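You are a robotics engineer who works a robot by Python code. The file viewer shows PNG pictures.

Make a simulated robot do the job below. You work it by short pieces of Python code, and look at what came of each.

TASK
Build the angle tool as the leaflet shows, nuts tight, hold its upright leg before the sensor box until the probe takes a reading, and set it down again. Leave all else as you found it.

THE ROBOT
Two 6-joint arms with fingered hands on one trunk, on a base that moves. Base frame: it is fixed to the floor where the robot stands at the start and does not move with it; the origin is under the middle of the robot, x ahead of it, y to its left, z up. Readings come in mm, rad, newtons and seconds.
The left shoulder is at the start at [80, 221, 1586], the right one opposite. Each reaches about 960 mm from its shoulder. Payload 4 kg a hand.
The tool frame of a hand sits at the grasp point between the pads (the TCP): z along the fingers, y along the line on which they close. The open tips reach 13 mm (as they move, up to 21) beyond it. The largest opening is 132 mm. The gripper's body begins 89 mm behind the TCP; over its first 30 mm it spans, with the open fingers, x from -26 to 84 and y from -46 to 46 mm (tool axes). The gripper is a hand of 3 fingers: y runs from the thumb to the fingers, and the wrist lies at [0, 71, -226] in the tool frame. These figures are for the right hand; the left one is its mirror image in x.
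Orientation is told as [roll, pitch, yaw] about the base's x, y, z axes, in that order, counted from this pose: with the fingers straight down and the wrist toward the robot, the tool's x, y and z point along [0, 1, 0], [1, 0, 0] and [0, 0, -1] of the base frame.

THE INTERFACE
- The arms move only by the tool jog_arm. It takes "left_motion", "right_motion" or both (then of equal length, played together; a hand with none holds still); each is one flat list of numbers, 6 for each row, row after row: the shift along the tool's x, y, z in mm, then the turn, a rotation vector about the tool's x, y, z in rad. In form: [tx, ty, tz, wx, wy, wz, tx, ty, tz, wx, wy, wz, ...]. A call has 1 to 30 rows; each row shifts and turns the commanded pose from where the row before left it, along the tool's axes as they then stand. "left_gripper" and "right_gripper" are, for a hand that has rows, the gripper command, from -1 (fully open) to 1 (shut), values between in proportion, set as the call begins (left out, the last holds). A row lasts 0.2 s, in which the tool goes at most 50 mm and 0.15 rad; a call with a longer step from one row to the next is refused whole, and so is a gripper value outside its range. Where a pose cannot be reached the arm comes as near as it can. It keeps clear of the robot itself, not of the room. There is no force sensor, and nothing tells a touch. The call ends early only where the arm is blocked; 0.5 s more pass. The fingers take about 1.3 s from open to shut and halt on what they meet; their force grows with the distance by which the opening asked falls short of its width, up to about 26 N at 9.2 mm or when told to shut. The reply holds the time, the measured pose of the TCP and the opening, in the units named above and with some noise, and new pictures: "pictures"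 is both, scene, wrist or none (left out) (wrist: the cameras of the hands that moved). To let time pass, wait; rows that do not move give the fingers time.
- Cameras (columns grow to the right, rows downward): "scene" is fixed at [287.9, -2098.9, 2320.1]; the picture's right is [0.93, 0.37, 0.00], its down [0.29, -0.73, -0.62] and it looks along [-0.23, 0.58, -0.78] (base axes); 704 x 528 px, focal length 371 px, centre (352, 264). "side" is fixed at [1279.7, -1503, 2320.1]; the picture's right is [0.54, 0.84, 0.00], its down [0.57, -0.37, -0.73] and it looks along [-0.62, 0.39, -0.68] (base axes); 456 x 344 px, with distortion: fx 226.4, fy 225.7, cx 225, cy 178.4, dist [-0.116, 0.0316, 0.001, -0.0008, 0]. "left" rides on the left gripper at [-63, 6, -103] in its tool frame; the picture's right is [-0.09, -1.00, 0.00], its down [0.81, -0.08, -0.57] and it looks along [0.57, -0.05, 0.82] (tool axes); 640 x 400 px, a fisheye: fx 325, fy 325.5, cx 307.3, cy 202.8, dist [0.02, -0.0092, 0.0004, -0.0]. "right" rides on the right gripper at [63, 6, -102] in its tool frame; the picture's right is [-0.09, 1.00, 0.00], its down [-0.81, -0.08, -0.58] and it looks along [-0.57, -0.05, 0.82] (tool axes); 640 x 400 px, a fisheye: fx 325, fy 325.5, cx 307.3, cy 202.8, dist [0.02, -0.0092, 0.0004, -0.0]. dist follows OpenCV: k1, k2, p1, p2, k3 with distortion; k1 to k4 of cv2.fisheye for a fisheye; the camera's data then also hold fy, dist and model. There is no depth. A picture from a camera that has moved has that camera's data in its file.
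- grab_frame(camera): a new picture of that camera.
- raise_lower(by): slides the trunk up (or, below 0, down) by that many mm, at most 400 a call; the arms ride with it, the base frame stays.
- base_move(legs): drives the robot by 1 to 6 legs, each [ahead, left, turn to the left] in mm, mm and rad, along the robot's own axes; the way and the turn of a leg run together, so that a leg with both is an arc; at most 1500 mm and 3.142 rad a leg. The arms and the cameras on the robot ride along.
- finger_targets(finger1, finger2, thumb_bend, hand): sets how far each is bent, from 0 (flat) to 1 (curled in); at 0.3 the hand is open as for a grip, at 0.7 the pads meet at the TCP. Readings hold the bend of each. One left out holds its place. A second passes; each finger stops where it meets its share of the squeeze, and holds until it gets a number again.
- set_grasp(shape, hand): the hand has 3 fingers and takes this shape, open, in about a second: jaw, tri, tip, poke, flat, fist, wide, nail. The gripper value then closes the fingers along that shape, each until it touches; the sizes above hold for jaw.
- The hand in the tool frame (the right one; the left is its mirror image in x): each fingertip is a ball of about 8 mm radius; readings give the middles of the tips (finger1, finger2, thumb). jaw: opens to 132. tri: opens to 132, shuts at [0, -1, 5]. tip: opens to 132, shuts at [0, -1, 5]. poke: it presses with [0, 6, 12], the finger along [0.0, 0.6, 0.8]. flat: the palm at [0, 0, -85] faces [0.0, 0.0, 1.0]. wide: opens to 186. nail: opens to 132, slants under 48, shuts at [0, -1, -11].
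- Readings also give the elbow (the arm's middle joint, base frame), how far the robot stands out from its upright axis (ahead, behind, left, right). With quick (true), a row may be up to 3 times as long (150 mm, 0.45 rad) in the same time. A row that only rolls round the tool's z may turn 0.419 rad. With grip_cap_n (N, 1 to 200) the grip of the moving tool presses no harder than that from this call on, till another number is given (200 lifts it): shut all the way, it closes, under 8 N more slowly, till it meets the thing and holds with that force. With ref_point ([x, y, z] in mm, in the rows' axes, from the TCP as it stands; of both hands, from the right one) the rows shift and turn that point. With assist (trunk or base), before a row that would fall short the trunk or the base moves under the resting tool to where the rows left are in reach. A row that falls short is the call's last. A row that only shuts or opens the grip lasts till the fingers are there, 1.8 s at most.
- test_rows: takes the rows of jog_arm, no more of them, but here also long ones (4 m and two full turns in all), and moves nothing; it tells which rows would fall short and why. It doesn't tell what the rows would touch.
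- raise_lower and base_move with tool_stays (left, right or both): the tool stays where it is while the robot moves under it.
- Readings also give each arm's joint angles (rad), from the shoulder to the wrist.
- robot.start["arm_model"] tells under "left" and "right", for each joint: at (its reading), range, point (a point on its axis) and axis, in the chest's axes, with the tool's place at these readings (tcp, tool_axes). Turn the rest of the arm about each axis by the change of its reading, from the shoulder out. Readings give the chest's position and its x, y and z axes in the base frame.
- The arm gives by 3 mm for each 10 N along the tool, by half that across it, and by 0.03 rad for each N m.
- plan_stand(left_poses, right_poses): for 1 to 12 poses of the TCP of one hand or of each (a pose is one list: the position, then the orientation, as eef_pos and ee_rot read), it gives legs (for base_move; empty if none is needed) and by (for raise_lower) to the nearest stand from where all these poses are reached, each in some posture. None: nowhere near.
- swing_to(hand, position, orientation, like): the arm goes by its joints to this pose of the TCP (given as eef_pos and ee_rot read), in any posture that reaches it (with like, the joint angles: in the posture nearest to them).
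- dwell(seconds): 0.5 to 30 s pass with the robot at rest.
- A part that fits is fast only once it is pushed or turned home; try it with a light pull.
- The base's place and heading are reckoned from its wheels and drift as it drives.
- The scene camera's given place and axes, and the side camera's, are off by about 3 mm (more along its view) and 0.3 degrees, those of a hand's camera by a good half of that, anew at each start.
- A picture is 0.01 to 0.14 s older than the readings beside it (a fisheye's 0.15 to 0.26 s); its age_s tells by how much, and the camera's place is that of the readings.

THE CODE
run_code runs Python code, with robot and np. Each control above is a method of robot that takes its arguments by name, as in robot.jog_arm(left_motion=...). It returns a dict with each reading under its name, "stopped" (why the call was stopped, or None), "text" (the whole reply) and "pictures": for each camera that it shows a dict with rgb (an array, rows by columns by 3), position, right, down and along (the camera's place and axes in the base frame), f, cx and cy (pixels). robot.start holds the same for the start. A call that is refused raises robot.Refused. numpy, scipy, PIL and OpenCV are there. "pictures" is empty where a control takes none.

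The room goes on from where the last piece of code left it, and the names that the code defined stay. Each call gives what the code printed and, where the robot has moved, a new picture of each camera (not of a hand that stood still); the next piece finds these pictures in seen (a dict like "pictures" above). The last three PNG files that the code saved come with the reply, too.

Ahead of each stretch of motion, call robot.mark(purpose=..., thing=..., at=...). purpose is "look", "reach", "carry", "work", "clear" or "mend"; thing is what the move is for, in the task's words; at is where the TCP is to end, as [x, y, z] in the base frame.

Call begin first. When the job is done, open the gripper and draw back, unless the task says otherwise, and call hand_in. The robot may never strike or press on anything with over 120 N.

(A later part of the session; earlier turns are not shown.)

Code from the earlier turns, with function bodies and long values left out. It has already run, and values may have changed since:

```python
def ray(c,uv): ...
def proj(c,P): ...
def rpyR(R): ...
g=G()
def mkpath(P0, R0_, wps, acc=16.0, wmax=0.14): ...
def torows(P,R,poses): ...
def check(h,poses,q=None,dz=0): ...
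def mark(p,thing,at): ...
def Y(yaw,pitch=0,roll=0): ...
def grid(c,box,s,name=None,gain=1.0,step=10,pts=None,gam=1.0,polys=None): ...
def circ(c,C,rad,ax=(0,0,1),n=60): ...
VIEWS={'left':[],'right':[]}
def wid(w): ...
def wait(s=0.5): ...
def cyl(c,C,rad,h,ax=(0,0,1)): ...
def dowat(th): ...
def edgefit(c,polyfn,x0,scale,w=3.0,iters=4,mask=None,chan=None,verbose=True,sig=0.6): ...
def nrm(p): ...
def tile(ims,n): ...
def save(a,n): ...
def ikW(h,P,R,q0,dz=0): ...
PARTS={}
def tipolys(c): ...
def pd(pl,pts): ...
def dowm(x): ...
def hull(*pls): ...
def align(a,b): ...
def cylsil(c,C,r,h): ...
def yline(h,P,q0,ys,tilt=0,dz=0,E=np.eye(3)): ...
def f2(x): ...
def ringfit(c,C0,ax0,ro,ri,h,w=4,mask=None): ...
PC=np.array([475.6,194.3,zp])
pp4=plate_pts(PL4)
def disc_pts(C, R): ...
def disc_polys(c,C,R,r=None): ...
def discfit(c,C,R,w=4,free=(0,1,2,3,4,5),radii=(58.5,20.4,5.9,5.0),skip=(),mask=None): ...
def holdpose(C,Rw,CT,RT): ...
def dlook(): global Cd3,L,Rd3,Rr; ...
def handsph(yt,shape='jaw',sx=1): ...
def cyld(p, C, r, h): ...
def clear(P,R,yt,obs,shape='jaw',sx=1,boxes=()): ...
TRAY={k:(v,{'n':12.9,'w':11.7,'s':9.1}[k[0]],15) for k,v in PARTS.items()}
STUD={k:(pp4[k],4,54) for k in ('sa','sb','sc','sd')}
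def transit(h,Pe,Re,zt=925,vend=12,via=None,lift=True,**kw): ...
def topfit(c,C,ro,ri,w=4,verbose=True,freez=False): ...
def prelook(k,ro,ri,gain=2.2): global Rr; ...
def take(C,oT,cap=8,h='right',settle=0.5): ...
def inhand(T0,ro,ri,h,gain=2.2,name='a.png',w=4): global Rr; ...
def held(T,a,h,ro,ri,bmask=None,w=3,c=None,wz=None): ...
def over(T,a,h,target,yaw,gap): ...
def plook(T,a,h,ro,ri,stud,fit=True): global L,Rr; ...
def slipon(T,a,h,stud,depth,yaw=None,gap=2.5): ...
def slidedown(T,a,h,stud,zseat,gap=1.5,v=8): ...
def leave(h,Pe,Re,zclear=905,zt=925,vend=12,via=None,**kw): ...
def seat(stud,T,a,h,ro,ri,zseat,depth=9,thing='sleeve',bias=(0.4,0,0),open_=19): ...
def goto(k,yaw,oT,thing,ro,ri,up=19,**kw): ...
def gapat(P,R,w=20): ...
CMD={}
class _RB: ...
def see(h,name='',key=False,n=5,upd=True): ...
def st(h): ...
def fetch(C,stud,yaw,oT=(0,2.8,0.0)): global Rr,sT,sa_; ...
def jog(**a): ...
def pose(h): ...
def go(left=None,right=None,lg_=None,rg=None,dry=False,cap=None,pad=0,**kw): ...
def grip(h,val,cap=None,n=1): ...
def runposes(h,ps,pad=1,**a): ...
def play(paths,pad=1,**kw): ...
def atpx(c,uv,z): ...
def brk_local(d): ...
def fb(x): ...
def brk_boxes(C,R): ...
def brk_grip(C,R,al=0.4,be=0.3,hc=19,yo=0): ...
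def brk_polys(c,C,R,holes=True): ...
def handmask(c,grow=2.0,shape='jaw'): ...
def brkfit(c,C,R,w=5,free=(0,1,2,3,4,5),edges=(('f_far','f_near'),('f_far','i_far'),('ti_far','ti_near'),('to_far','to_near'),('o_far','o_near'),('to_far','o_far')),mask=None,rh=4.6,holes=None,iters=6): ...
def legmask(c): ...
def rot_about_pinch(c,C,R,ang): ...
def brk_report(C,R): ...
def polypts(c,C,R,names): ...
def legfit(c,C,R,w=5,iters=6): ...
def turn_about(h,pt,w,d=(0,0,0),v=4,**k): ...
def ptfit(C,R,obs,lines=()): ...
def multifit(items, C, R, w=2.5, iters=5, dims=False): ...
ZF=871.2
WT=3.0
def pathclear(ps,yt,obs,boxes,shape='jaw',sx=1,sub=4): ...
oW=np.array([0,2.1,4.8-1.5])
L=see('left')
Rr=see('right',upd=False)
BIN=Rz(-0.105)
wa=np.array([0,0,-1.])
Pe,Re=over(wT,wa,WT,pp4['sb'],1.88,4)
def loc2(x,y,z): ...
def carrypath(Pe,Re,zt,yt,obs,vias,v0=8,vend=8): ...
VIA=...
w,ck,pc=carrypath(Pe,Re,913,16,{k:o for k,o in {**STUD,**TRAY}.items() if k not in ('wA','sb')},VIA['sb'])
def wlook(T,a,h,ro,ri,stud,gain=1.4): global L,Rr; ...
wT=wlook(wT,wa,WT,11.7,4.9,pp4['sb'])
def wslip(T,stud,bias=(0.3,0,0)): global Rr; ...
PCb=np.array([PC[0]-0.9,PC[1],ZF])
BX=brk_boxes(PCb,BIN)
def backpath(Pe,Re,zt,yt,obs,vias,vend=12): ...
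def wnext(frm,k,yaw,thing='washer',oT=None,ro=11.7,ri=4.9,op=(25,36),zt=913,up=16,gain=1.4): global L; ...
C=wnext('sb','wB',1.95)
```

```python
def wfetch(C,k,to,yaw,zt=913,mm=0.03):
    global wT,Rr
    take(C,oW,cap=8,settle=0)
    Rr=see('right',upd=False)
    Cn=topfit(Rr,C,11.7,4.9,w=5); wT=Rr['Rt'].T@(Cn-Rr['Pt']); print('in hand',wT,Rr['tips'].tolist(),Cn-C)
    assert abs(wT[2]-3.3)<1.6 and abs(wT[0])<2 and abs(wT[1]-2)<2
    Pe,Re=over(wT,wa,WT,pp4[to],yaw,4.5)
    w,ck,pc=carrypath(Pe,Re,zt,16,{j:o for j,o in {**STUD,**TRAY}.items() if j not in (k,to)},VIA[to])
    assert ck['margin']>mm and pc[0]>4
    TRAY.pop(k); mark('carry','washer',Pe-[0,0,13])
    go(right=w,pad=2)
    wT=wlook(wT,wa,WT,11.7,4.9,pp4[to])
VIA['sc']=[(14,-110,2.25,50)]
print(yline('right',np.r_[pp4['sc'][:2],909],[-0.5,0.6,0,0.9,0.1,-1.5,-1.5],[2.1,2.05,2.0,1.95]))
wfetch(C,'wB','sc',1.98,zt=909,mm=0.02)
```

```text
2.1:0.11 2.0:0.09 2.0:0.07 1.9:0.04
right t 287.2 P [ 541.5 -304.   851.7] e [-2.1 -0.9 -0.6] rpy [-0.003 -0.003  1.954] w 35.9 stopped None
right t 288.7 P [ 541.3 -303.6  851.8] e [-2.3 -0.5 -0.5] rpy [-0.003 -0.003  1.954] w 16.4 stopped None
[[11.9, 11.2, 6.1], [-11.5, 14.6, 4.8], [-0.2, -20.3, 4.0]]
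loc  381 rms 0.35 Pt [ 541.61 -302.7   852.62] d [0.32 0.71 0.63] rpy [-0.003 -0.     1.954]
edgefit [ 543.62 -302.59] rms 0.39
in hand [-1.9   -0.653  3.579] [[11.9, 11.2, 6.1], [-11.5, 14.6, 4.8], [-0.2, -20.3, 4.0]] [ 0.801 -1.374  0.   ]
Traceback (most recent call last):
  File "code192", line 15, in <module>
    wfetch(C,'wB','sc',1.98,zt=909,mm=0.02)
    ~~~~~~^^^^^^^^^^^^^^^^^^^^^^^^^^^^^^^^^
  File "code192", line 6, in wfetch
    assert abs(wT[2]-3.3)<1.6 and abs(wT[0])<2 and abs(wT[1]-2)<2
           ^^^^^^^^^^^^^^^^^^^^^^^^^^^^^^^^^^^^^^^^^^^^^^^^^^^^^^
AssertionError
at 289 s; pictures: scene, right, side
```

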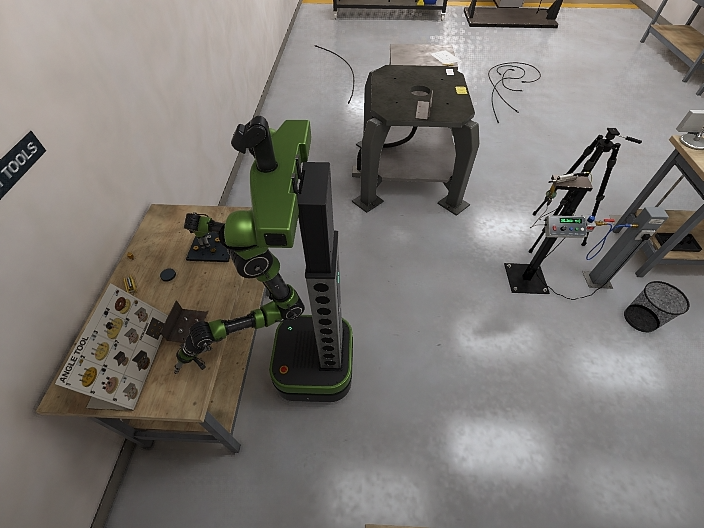

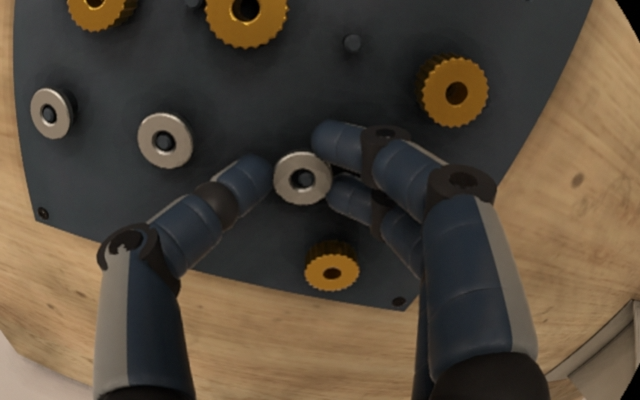

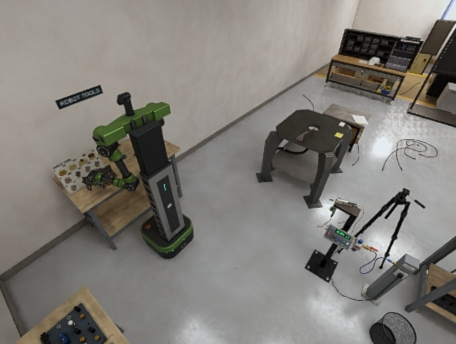

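```python
wait(0.5)
Rr=see('right',upd=False)
Cn=topfit(Rr,C+[0.8,-1.3,0],11.7,4.9,w=5); wT=Rr['Rt'].T@(Cn-Rr['Pt']); print('in hand',wT,Rr['tips'].tolist(),Cn-C)
u=proj(Rr,Cn); grid(Rr,(u[0]-70,u[1]-60,u[0]+70,u[1]+60),7,'a.png',1.4,gam=0.7,polys=[circ(Rr,Cn,11.7),circ(Rr,Cn,4.9)],step=20);
```

```text
loc  376 rms 0.35 Pt [ 541.48 -302.89  852.33] d [0.07 0.89 0.53] rpy [-0.002 -0.     1.954]
edgefit [ 544.12 -302.24] rms 0.44
in hand [-2.682 -0.382  3.289] [[11.4, 11.5, 5.3], [-11.4, 14.3, 4.9], [-0.2, -19.5, 3.2]] [ 1.297 -1.026  0.   ]
at 289 s; pictures: scene, side, a.png
```

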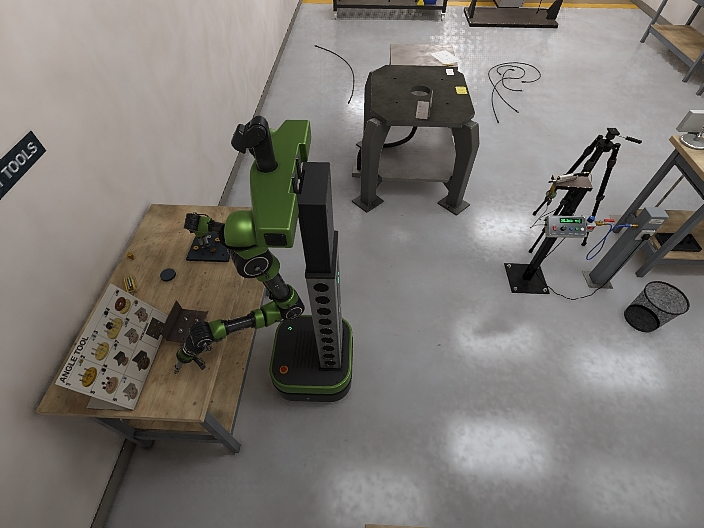

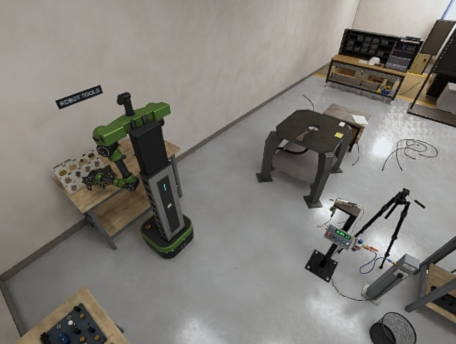

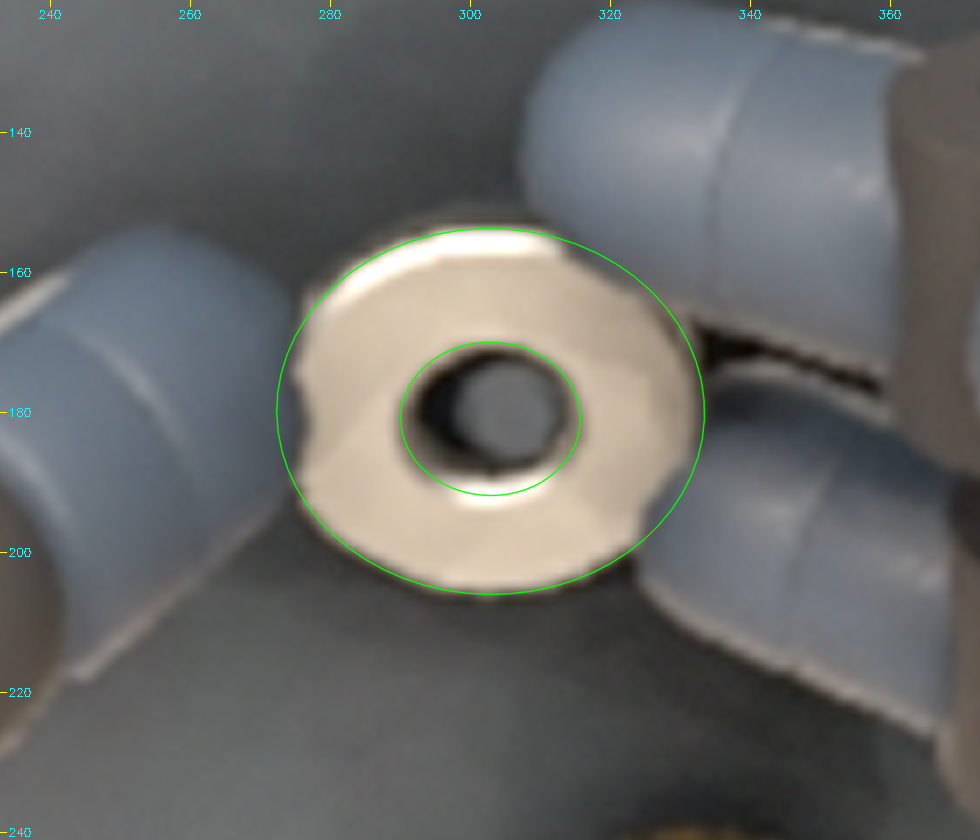

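```python
def wcarry(k,to,yaw,zt=913,mm=0.03):
    global wT
    Pe,Re=over(wT,wa,WT,pp4[to],yaw,4.5)
    w,ck,pc=carrypath(Pe,Re,zt,17,{j:o for j,o in {**STUD,**TRAY}.items() if j not in (k,to)},VIA[to])
    assert ck['margin']>mm and pc[0]>4
    TRAY.pop(k); mark('carry','washer',Pe-[0,0,13])
    go(right=w,pad=2)
    wT=wlook(wT,wa,WT,11.7,4.9,pp4[to])
wcarry('wB','sc',1.98,zt=909,mm=0.02)
```

```text
15 {'margin': np.float64(0.06), 'err': np.float64(0.0), 'dq': np.float64(0.18), 'q': array([-0.86,  0.63,  0.  ,  1.04, -0.67, -1.93, -1.28])} (8.4, 'leg') (np.float64(0.07), (105, 1, 2))
right t 293.4 P [494.7 162.9 896.7] e [-0.7 -0.1 -2.2] rpy [0.002 0.002 1.977] w 15.2 stopped None
loc  420 rms 0.23 Pt [496.38 163.29 895.85] d [ 2.12 -0.3  -1.22] rpy [0.001 0.002 1.976]
   err vs cmd [ 0.96  0.29 -3.02] [-0.002  0.    -0.004]
loc  420 rms 0.24 Pt [409.42 351.79 886.11] d [-0.13 -0.1  -0.06] rpy [ 0.351 -0.002 -2.306]
edgefit [498.92 163.69] rms 0.39
T [-2.499 -0.631  3.289] foot-stud [ 0.891 -0.03   1.479] ax [0.    0.002 1.   ]
at 293 s; pictures: scene, right, side, a.png
```

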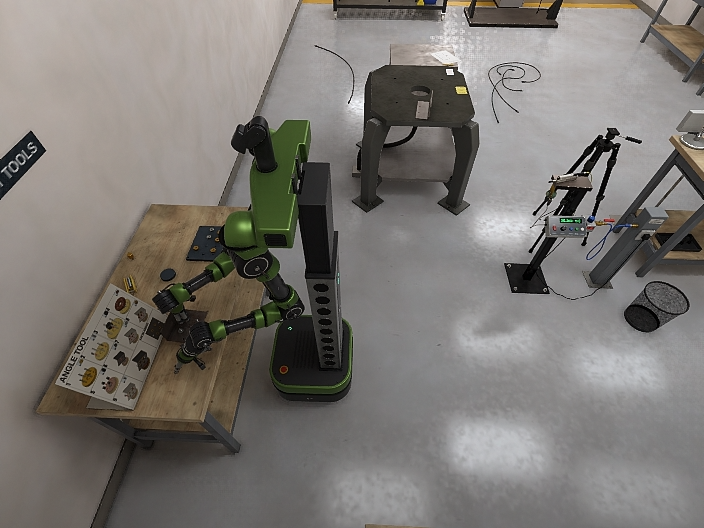

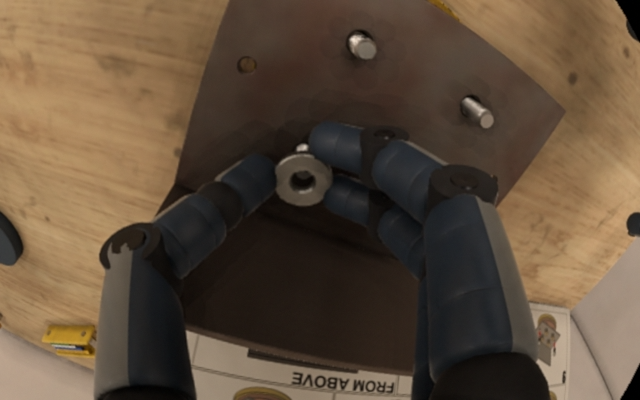

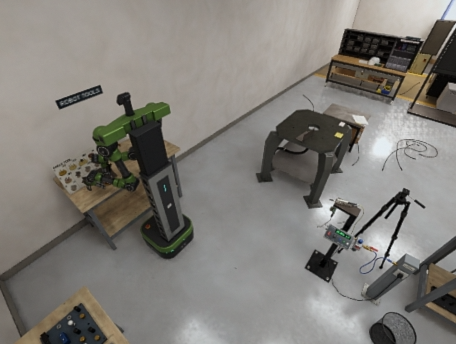

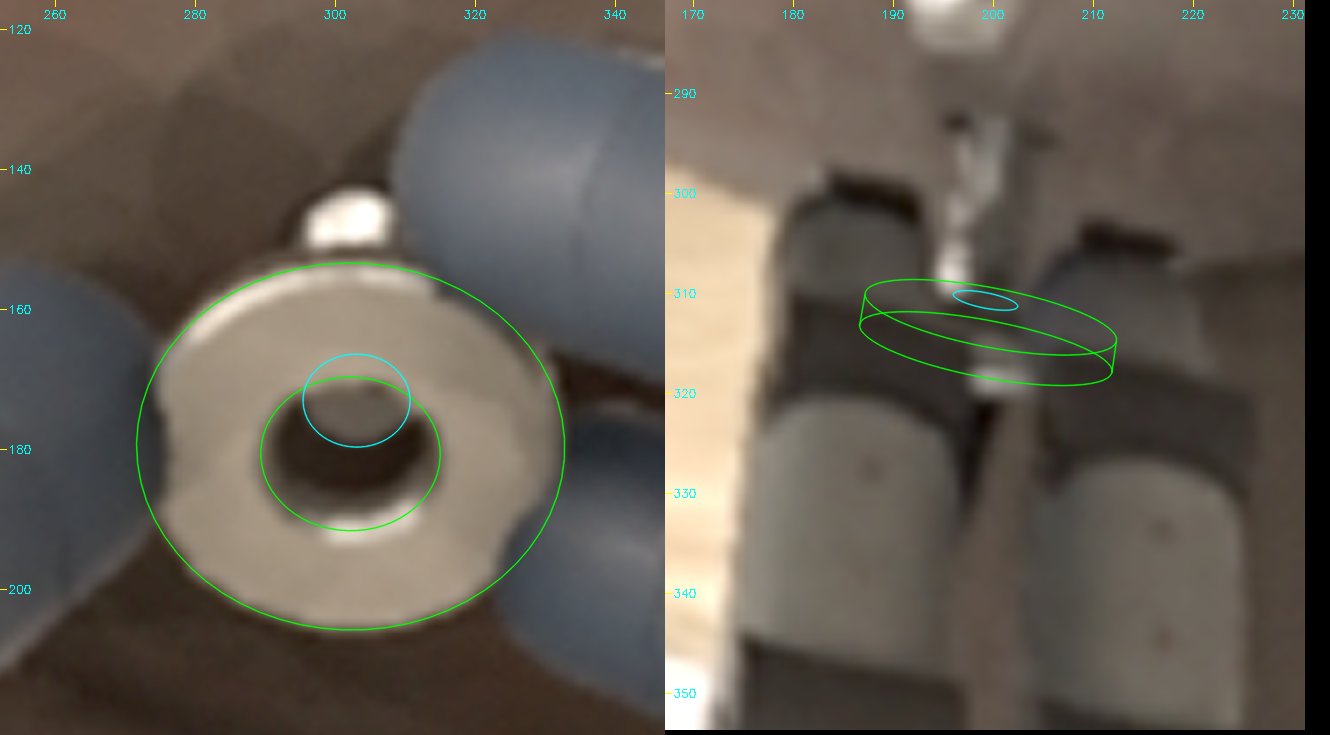

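```python
def wslip(T,stud,bias=(0.3,0,0)):
    global Rr
    P,R=pose('right'); e=Rr['Pt']-P
    T2=T+np.array(bias); R=Y(rpyR(R)[2]); P1=stud+[0,0,2.0+WT]-R@T2-0.6*e; P1[2]=min(P1[2],P[2]-0.3)
    P2=np.r_[P1[:2],ZF+16.3-0.6*e[2]]
    go(right=[(P1,R,3,0.8),(P2,R,3.5)],pad=2)
    Rr=see('right',upd=False); C=topfit(Rr,Rr['Pt']+Rr['Rt']@T,11.7,4.9,w=3); T3=Rr['Rt'].T@(C-Rr['Pt']); print('T3',T3,'top-stud',C-stud)
    u=proj(Rr,C); grid(Rr,(u[0]-60,u[1]-55,u[0]+60,u[1]+45),7,'c.png',1.4,gam=0.7,polys=[circ(Rr,C,11.7),(circ(Rr,stud,3),(0,255,255))],step=20)
    return np.linalg.norm(T3-T)<1.0 and np.hypot(*(C-stud)[:2])<1.5 and (C-stud)[2]<-1.5
ok=wslip(wT,pp4['sc']); print(ok)
if ok: C=wnext('sc','wC',2.2,zt=909)
```

```text
right t 294.9 P [493.7 162.  889.4] e [-1.9 -1.4  1.3] rpy [ 0.001 -0.002  1.979] w 10.0 stopped None
loc  420 rms 0.24 Pt [494.84 161.68 889.2 ] d [ 1.03 -0.68 -0.6 ] rpy [0.002 0.001 1.977]
edgefit [497.77 162.24] rms 0.4
T3 [-2.915 -0.635  3.289] top-stud [-0.258 -1.473 -2.17 ]
True
right t 295.7 P [493.7 162.  889.4] e [-1.8 -1.4  1.3] rpy [ 0.001 -0.002  1.979] w 25.2 stopped None
[[11.4, 20.0, 5.4], [-12.5, 21.2, 4.8], [0.1, -21.9, 4.4]]
16 {'margin': np.float64(0.05), 'err': np.float64(0.0), 'dq': np.float64(0.18), 'q': array([ 0.18,  0.14,  0.  ,  1.69, -0.47, -1.31, -2.39])} (7.4, 'leg')
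right t 300.4 P [ 541.2 -360.3  871.1] e [-1.1 -1.4  2.8] rpy [0.002 0.002 2.203] w 36.5 stopped None
loc  420 rms 0.25 Pt [409.47 350.84 886.52] d [-0.72 -0.4  -0.03] rpy [ 0.35  -0.001 -2.306]
loc  259 rms 0.35 Pt [ 540.99 -359.59  871.45] d [ 0.15  0.18 -0.23] rpy [0.003 0.004 2.203]
   err vs cmd [-1.27 -0.71  3.1 ] [-0.005 -0.001  0.003]
edgefit [ 541.42 -357.11] rms 0.4
moved [0.398 0.069 0.   ] in tool [-1.869  1.848 22.387] [[11.6, 25.7, 5.2], [-11.7, 26.1, 4.7], [0.2, -28.2, 3.5]]
at 300 s; pictures: scene, right, side, c.png, b.png, a.png
```

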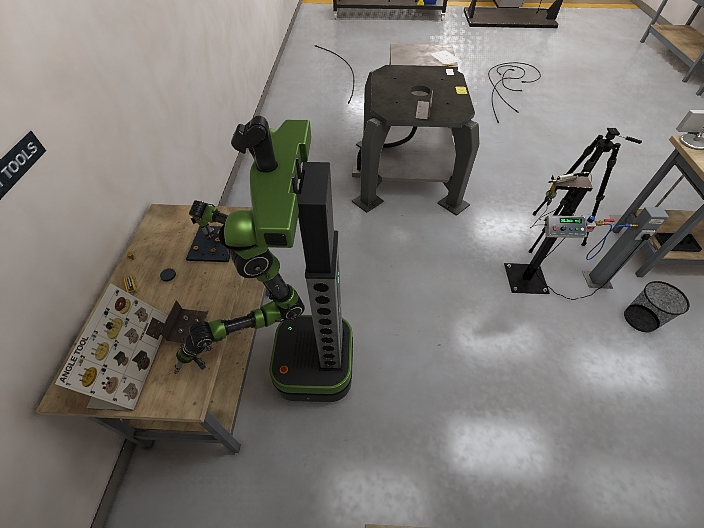

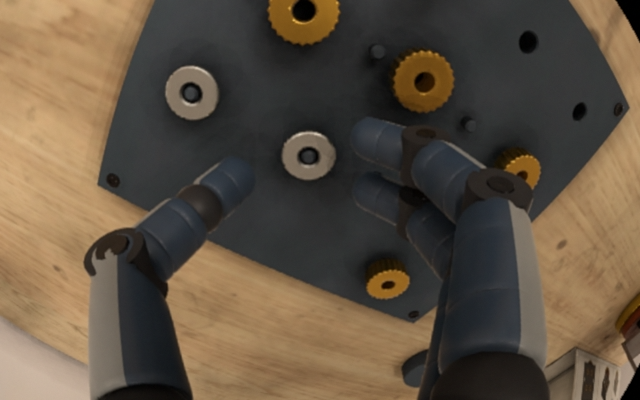

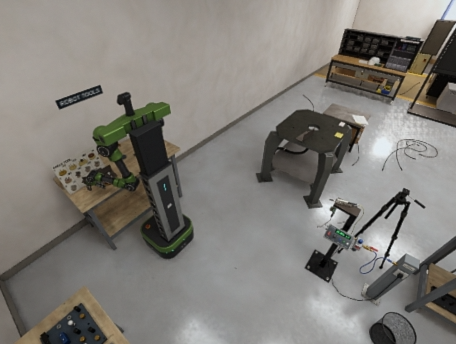

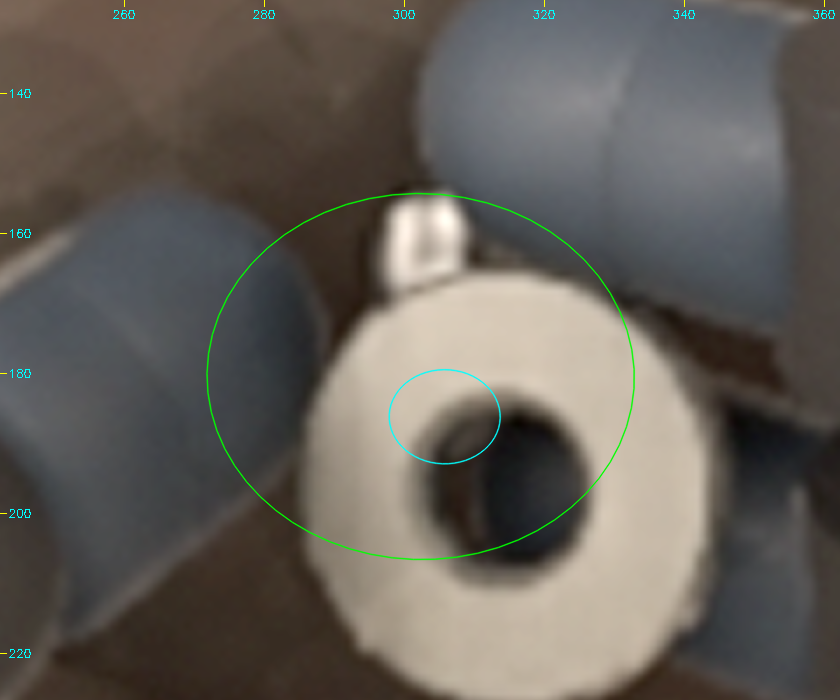

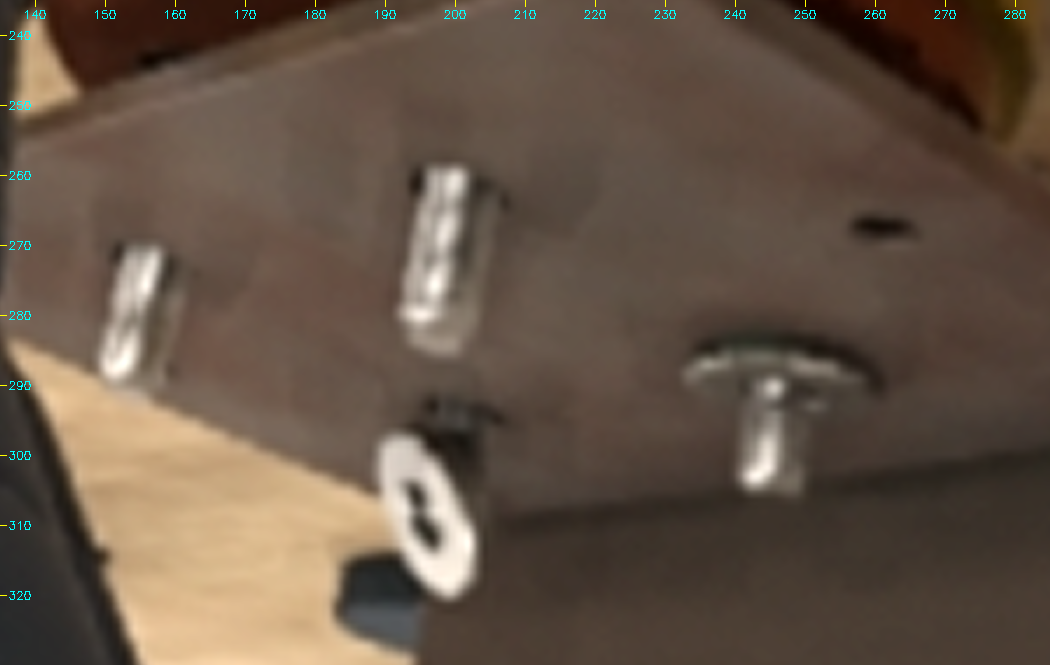

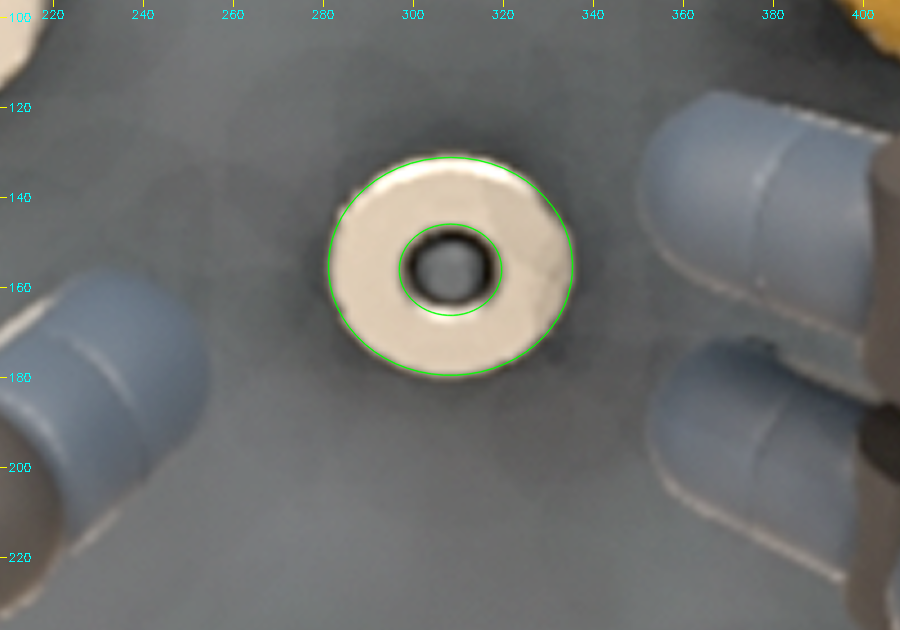

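```python
def ringfit(cams,C,n,ro=11.7,ri=4.7,w=3):
    n=np.array(n,float); n/=np.linalg.norm(n); c=cams
    def geo(x): 
        m=n+np.array([x[2],x[3],0]); return C+c['right']*x[0]+c['down']*x[1],m/np.linalg.norm(m)
    def pf(x):
        C_,m=geo(x); pl=[circ(c,C_,r_,m) for r_ in (ro,)]; return np.vstack(pl),np.vstack([nrm(p) for p in pl])
    x=edgefit(c,pf,np.zeros(4),[1,1,.05,.05],w=w,iters=6); return geo(x)
s=pp4['sc']; d=ray(L,(196.3,308.5)); Ch=L['position']+d*np.linalg.norm(s-L['position'])
Ch,nh=ringfit(L,Ch,[-0.85,0,0.5]); print(Ch-s,nh,L['position'])
sc=robot.grab_frame(camera='scene')['pictures']['scene']
save(tile([grid(L,(170,280,225,335),14,gain=1.0,polys=[circ(L,Ch,11.7,nh),circ(L,Ch,4.7,nh)]+[(q,(0,255,255)) for q in cyl(L,np.r_[s[:2],ZF],4,16.9)]),grid(L,(170,280,225,335),14,gain=1.0)],2),'a.png')
save(grid(sc,(165,300,215,350),14,gain=1.3),'b.png')
```

```text
edgefit [-0.79  0.19  0.15 -0.16] rms 0.29
[-3.372 -2.277 -0.962] [-0.801 -0.178  0.571] [335.484 412.29  961.371]
at 300 s; pictures: a.png, b.png
```

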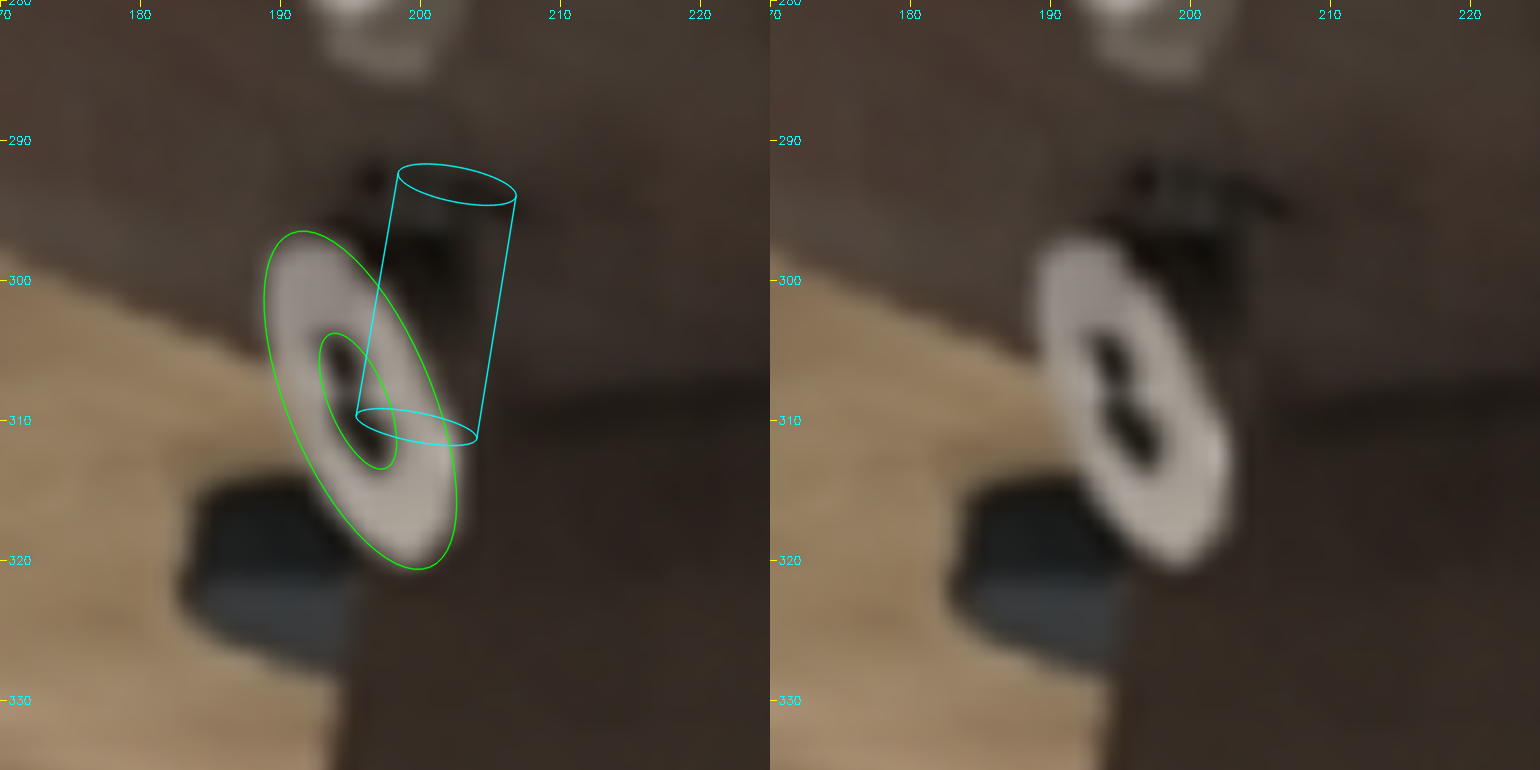

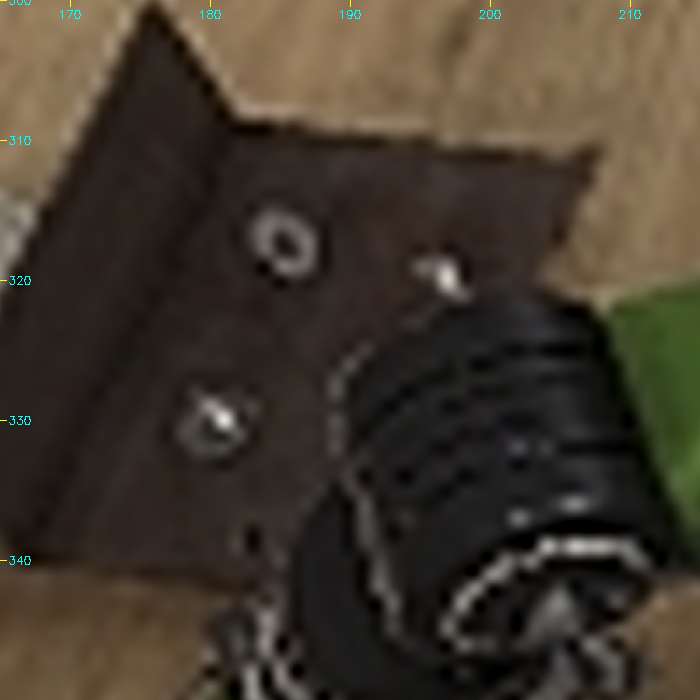

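```python
def take2(k,C,oT,ro,ri,cap=8,pre=6,settle=0.5):
    global Rr
    P,R=pose('right'); R=Y(rpyR(R)[2]); Pg=C-R@np.array(oT,float); e=Rr['Pt']-P
    go(right=[(np.r_[Pg[:2]-e[:2]*0.5,P[2]-4],R,4,2),(Pg+np.r_[-e[:2]*0.5,pre],R,5)],pad=1)
    Rr=see('right',upd=False); C=topfit(Rr,C,ro,ri,w=4); Pg=C-Rr['Rt']@np.array(oT,float); d=Pg-Rr['Pt']; print('to go',d)
    P,R=pose('right'); go(right=[(P+d,R,3.5)],pad=1)
    grip('right',1,cap=cap,n=1)
    if settle: wait(settle)
    Rr=see('right',upd=False); Cn=topfit(Rr,C,ro,ri,w=5); T=Rr['Rt'].T@(Cn-Rr['Pt']); print('in hand',T,Rr['tips'].tolist(),Cn-C)
    u=proj(Rr,Cn); grid(Rr,(u[0]-70,u[1]-60,u[0]+70,u[1]+60),6,'c.png',1.4,gam=0.7,polys=[circ(Rr,Cn,ro),circ(Rr,Cn,ri)],step=20)
    P,R=pose('right'); CMD['right']=(P+0.5*(Rr['Pt']-P),R,0.)
    return T
Rr=VIEWS['right'][-1]
wT=take2('wC',C,oW,11.7,4.9)
```

```text
right t 301.3 P [ 543.9 -360.   860.5] e [ 1.  -1.3  2.2] rpy [-0.     0.002  2.203] w 36.5 stopped None
loc  254 rms 0.35 Pt [ 542.71 -359.08  861.68] d [-1.18  0.82  0.17] rpy [0.002 0.004 2.202]
edgefit [ 541.4  -357.18] rms 0.4
to go [-0.072  0.217 -9.321]
right t 302.3 P [ 543.2 -358.   850.9] e [0.4 0.5 1.9] rpy [ 0.001 -0.     2.205] w 37.2 stopped None
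right t 303.1 P [ 544.2 -359.3  851.7] e [ 1.4 -0.8  2.7] rpy [-0.     0.004  2.203] w 20.3 stopped None
[[12.1, 18.1, 5.1], [-12.7, 18.4, 4.9], [0.5, -19.3, 4.1]]
loc  251 rms 0.35 Pt [ 543.96 -358.11  851.86] d [-0.15  0.86  0.11] rpy [0.001 0.007 2.204]
edgefit [ 542.3  -357.63] rms 0.44
in hand [1.047 1.386 2.802] [[12.4, 15.7, 4.7], [-11.7, 14.8, 4.7], [-0.4, -16.7, 3.9]] [ 0.905 -0.449  0.   ]
at 304 s; pictures: scene, right, side, c.png
```

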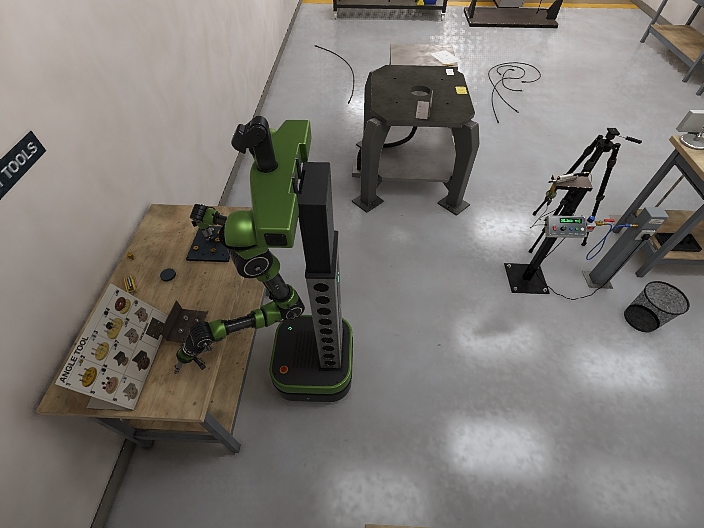

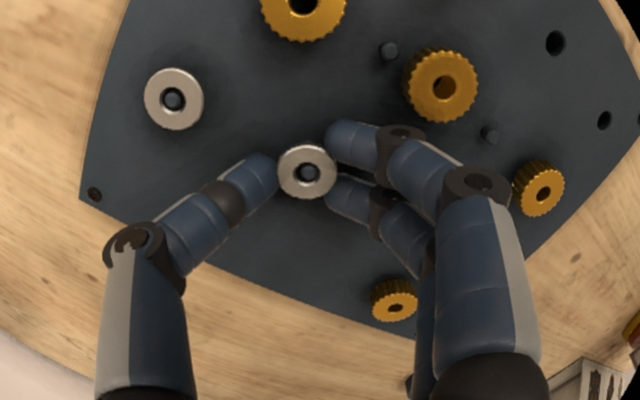

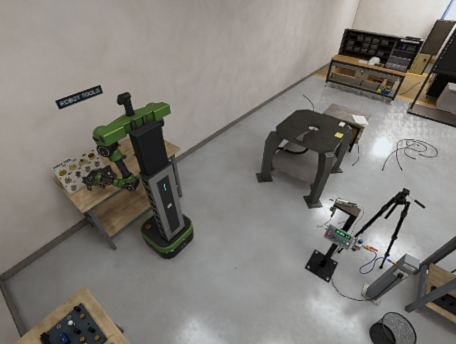

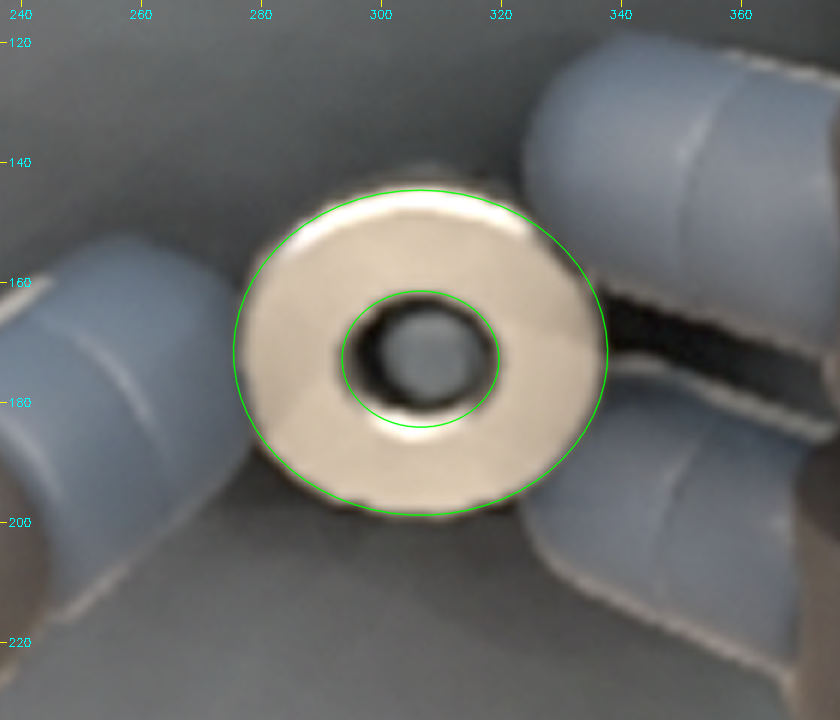

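```python
STUD['hang']=(pp4['sc']+[-3,-1,9],13,25)
VIA['sd']=[(-24,-110,2.4,50)]
def wcarry(k,to,yaw,zt=913,mm=0.03,gap=6):
    global wT
    Pe,Re=over(wT,wa,WT,pp4[to],yaw,gap)
    w,ck,pc=carrypath(Pe,Re,zt,17,{j:o for j,o in {**STUD,**TRAY}.items() if j not in (k,to)},VIA[to],vend=5)
    assert ck['margin']>mm and pc[0]>4
    TRAY.pop(k); mark('carry','washer',Pe-[0,0,13])
    go(right=w,pad=2)
    wT=wlook(wT,wa,WT,11.7,4.9,pp4[to])
wcarry('wC','sd',2.25,zt=913)
```

```text
18 {'margin': np.float64(0.1), 'err': np.float64(0.0), 'dq': np.float64(0.13), 'q': array([-0.94,  0.49,  0.  ,  1.27, -0.71, -1.89, -1.5 ])} (13.4, 'hang') (np.float64(0.12), (66, 1, 1))
right t 308.5 P [447.4 168.9 901.6] e [-0.8  0.2  1.7] rpy [-0.003 -0.001  2.253] w 16.0 stopped None
loc  370 rms 0.29 Pt [448.2  169.28 900.65] d [ 1.02 -0.1  -1.34] rpy [-0.003 -0.002  2.251]
   err vs cmd [0.01 0.56 0.77] [ 0.003 -0.002  0.001]
loc  420 rms 0.27 Pt [409.44 351.81 886.13] d [-0.57 -0.25  1.37] rpy [ 0.351 -0.002 -2.306]
edgefit [446.54 170.75] rms 0.41
T [0.371 2.186 2.806] foot-stud [0.03  1.621 6.767] ax [-0.001 -0.003  1.   ]
at 308 s; pictures: scene, right, side, a.png
```

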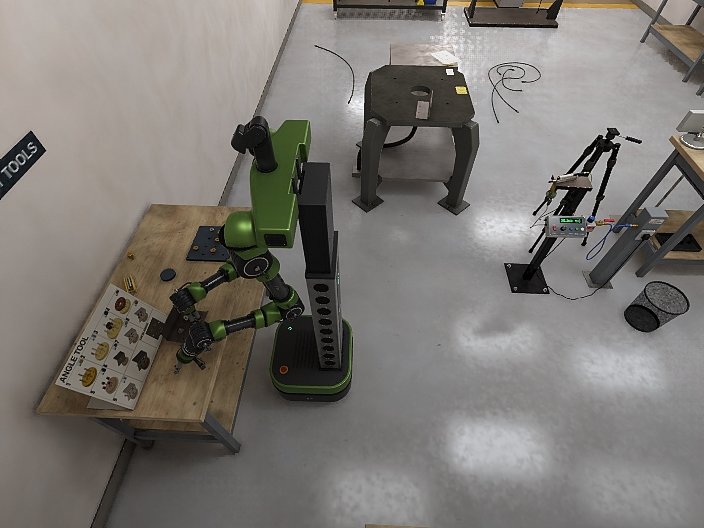

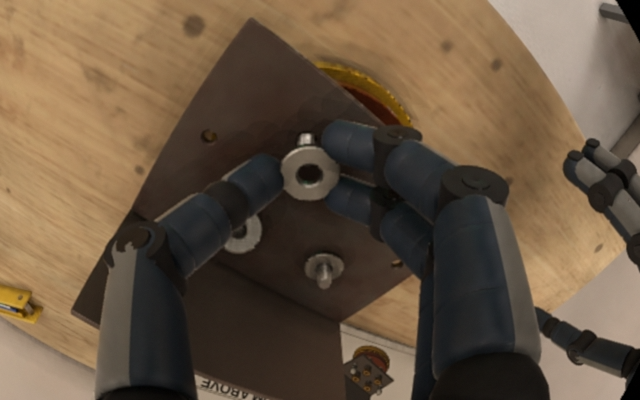

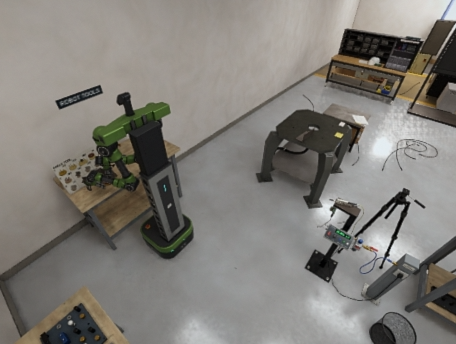

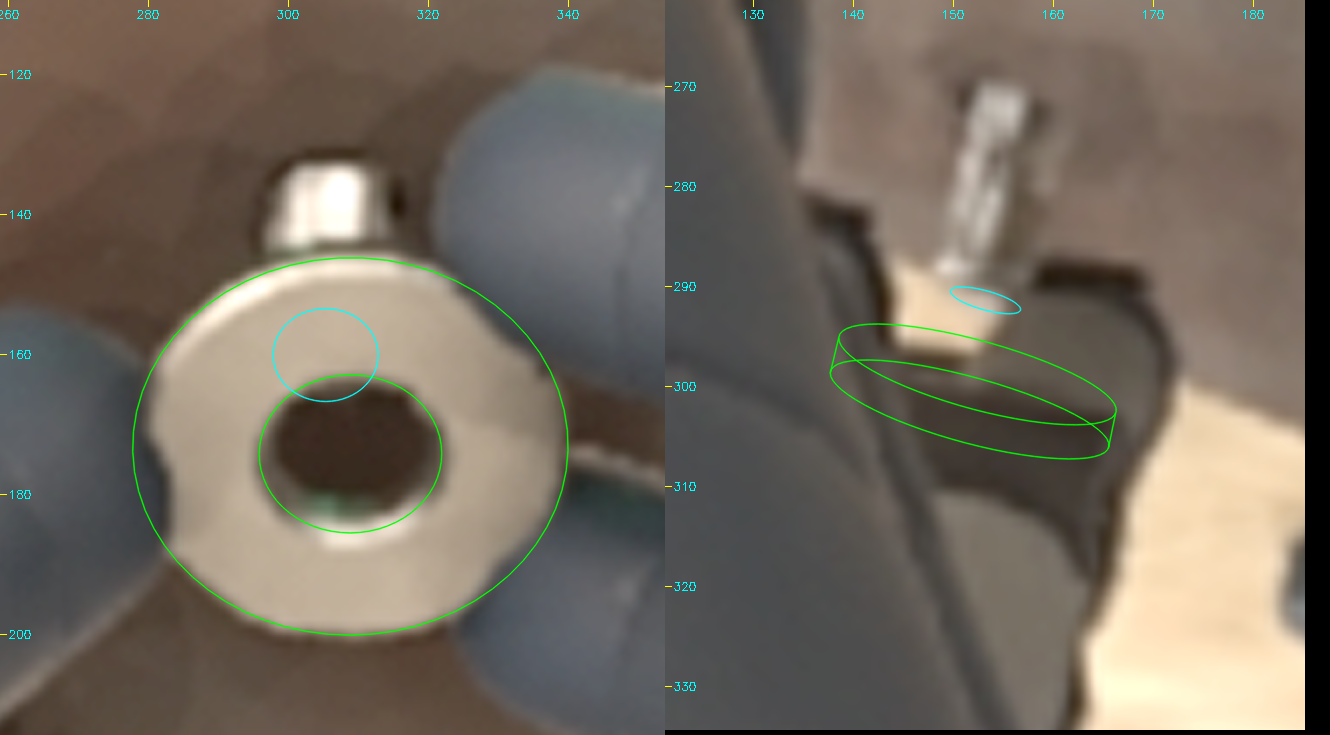

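```python
def step(T,h,stud,gap,ro=11.7,ri=4.9,k=1.0,bias=(0.3,0,0),v=3,gain=1.4,name='a.png'):
    global Rr
    F=Rr['Pt']+Rr['Rt']@(T+np.array(bias)+[0,0,h]); d=stud+[0,0,gap]-F; d[:2]*=k
    P,R=pose('right')
    go(right=[(P+np.r_[d[:2],0.5*d[2] if d[2]>-8 else -2],R,v,0.5),(P+d,R,v)],pad=2)
    Rr=see('right',upd=False); C=topfit(Rr,Rr['Pt']+Rr['Rt']@T,ro,ri,w=3); T3=Rr['Rt'].T@(C-Rr['Pt'])
    F=Rr['Pt']+Rr['Rt']@(T3+np.array(bias)+[0,0,h]); print('T3',T3,'foot-stud',F-stud,'w',g.r['right_opening'] if 'right_opening' in g.r else '',Rr['tips'].tolist())
    u=proj(Rr,C); grid(Rr,(u[0]-60,u[1]-60,u[0]+60,u[1]+45),7,name,gain,gam=0.7,polys=[circ(Rr,C,ro),circ(Rr,C,ri),(circ(Rr,stud,3),(0,255,255))],step=20)
    return T3,F-stud
wT,e_=step(wT,WT,pp4['sd'],1.5)
```

```text
right t 309.3 P [447.4 167.6 894.9] e [-1.  -0.1 -0.2] rpy [-0.005 -0.003  2.252] w 16.0 stopped None
loc  361 rms 0.27 Pt [448.16 166.56 894.85] d [ 0.95 -1.73 -0.13] rpy [-0.003 -0.002  2.251]
edgefit [446.4  168.09] rms 0.39
T3 [0.415 2.29  2.806] foot-stud [-0.345 -1.23   0.969] w  [[11.6, 14.6, 5.2], [-11.9, 14.1, 4.6], [0.0, -15.8, 3.0]]
at 309 s; pictures: scene, right, side, a.png
```

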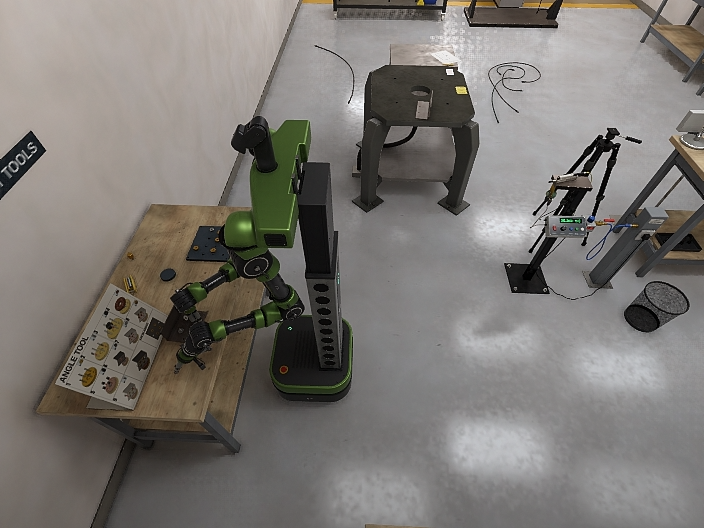

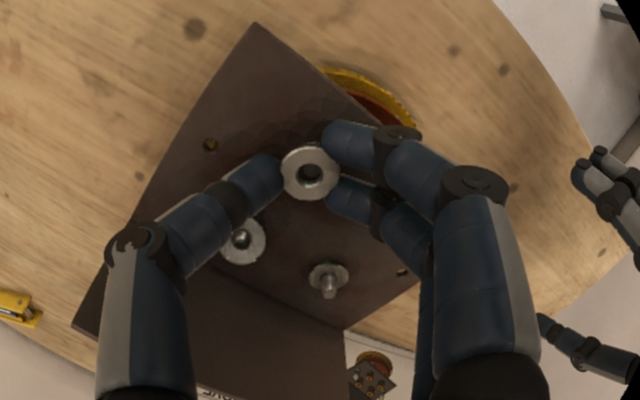

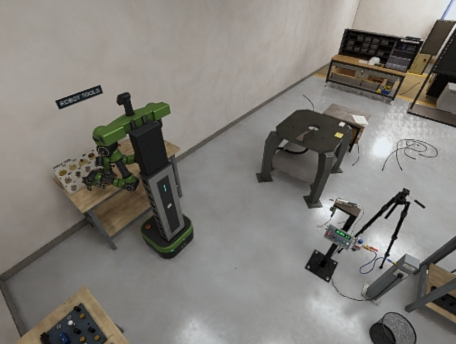

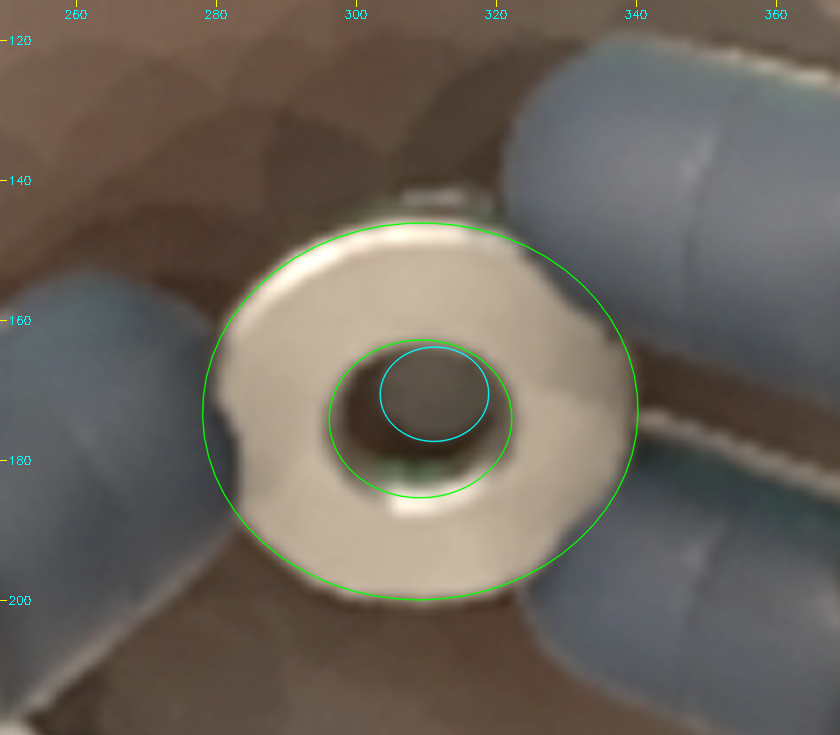

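```python
def step(T,h,stud,gap,ro=11.7,ri=4.9,k=1.0,bias=(0.3,0,0),v=3,gain=1.4,name='a.png'):
    global Rr
    F=Rr['Pt']+Rr['Rt']@(T+np.array(bias)+[0,0,h]); d=stud+[0,0,gap]-F; d[:2]*=k; g0=(F-stud)[2]
    P,R=pose('right'); dz=-min(max(g0-1.0,0.1),-0.5*d[2]) if g0>-1 else 0.3*d[2]
    P1=P+np.r_[d[:2],dz]; ps=[(P1,R)]+([(P1,R)] if -1<g0<2.5 and np.hypot(*d[:2])>0.5 else [])
    n=int(np.ceil(abs(d[2]-dz)/v)); ps+=[(P1+(P+d-P1)*t,R) for t in np.linspace(0,1,n+1)[1:]]+[(P+d,R)]*2
    jog(right_motion=[round(float(x),5) for x in torows(P,R,ps).ravel()])
    Rr=see('right',upd=False); C=topfit(Rr,Rr['Pt']+Rr['Rt']@T,ro,ri,w=3); T3=Rr['Rt'].T@(C-Rr['Pt'])
    F=Rr['Pt']+Rr['Rt']@(T3+np.array(bias)+[0,0,h]); print('T3',T3,'foot-stud',F-stud,Rr['tips'].tolist())
    u=proj(Rr,C); grid(Rr,(u[0]-60,u[1]-60,u[0]+60,u[1]+45),7,name,gain,gam=0.7,polys=[circ(Rr,C,ro),circ(Rr,C,ri),(circ(Rr,stud,3),(0,255,255))],step=20)
    return T3,F-stud
wT,e_=step(wT,WT,pp4['sd'],-2.5,k=0.9)
```

```text
loc  342 rms 0.29 Pt [448.99 168.57 890.57] d [ 0.63 -1.29  0.13] rpy [-0.003 -0.002  2.252]
edgefit [447.58 169.92] rms 0.39
T3 [0.248 1.929 2.805] foot-stud [ 0.833  0.602 -3.314] [[11.6, 14.6, 5.2], [-11.9, 14.1, 4.6], [0.1, -16.4, 4.5]]
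at 311 s; pictures: scene, right, side, a.png
```

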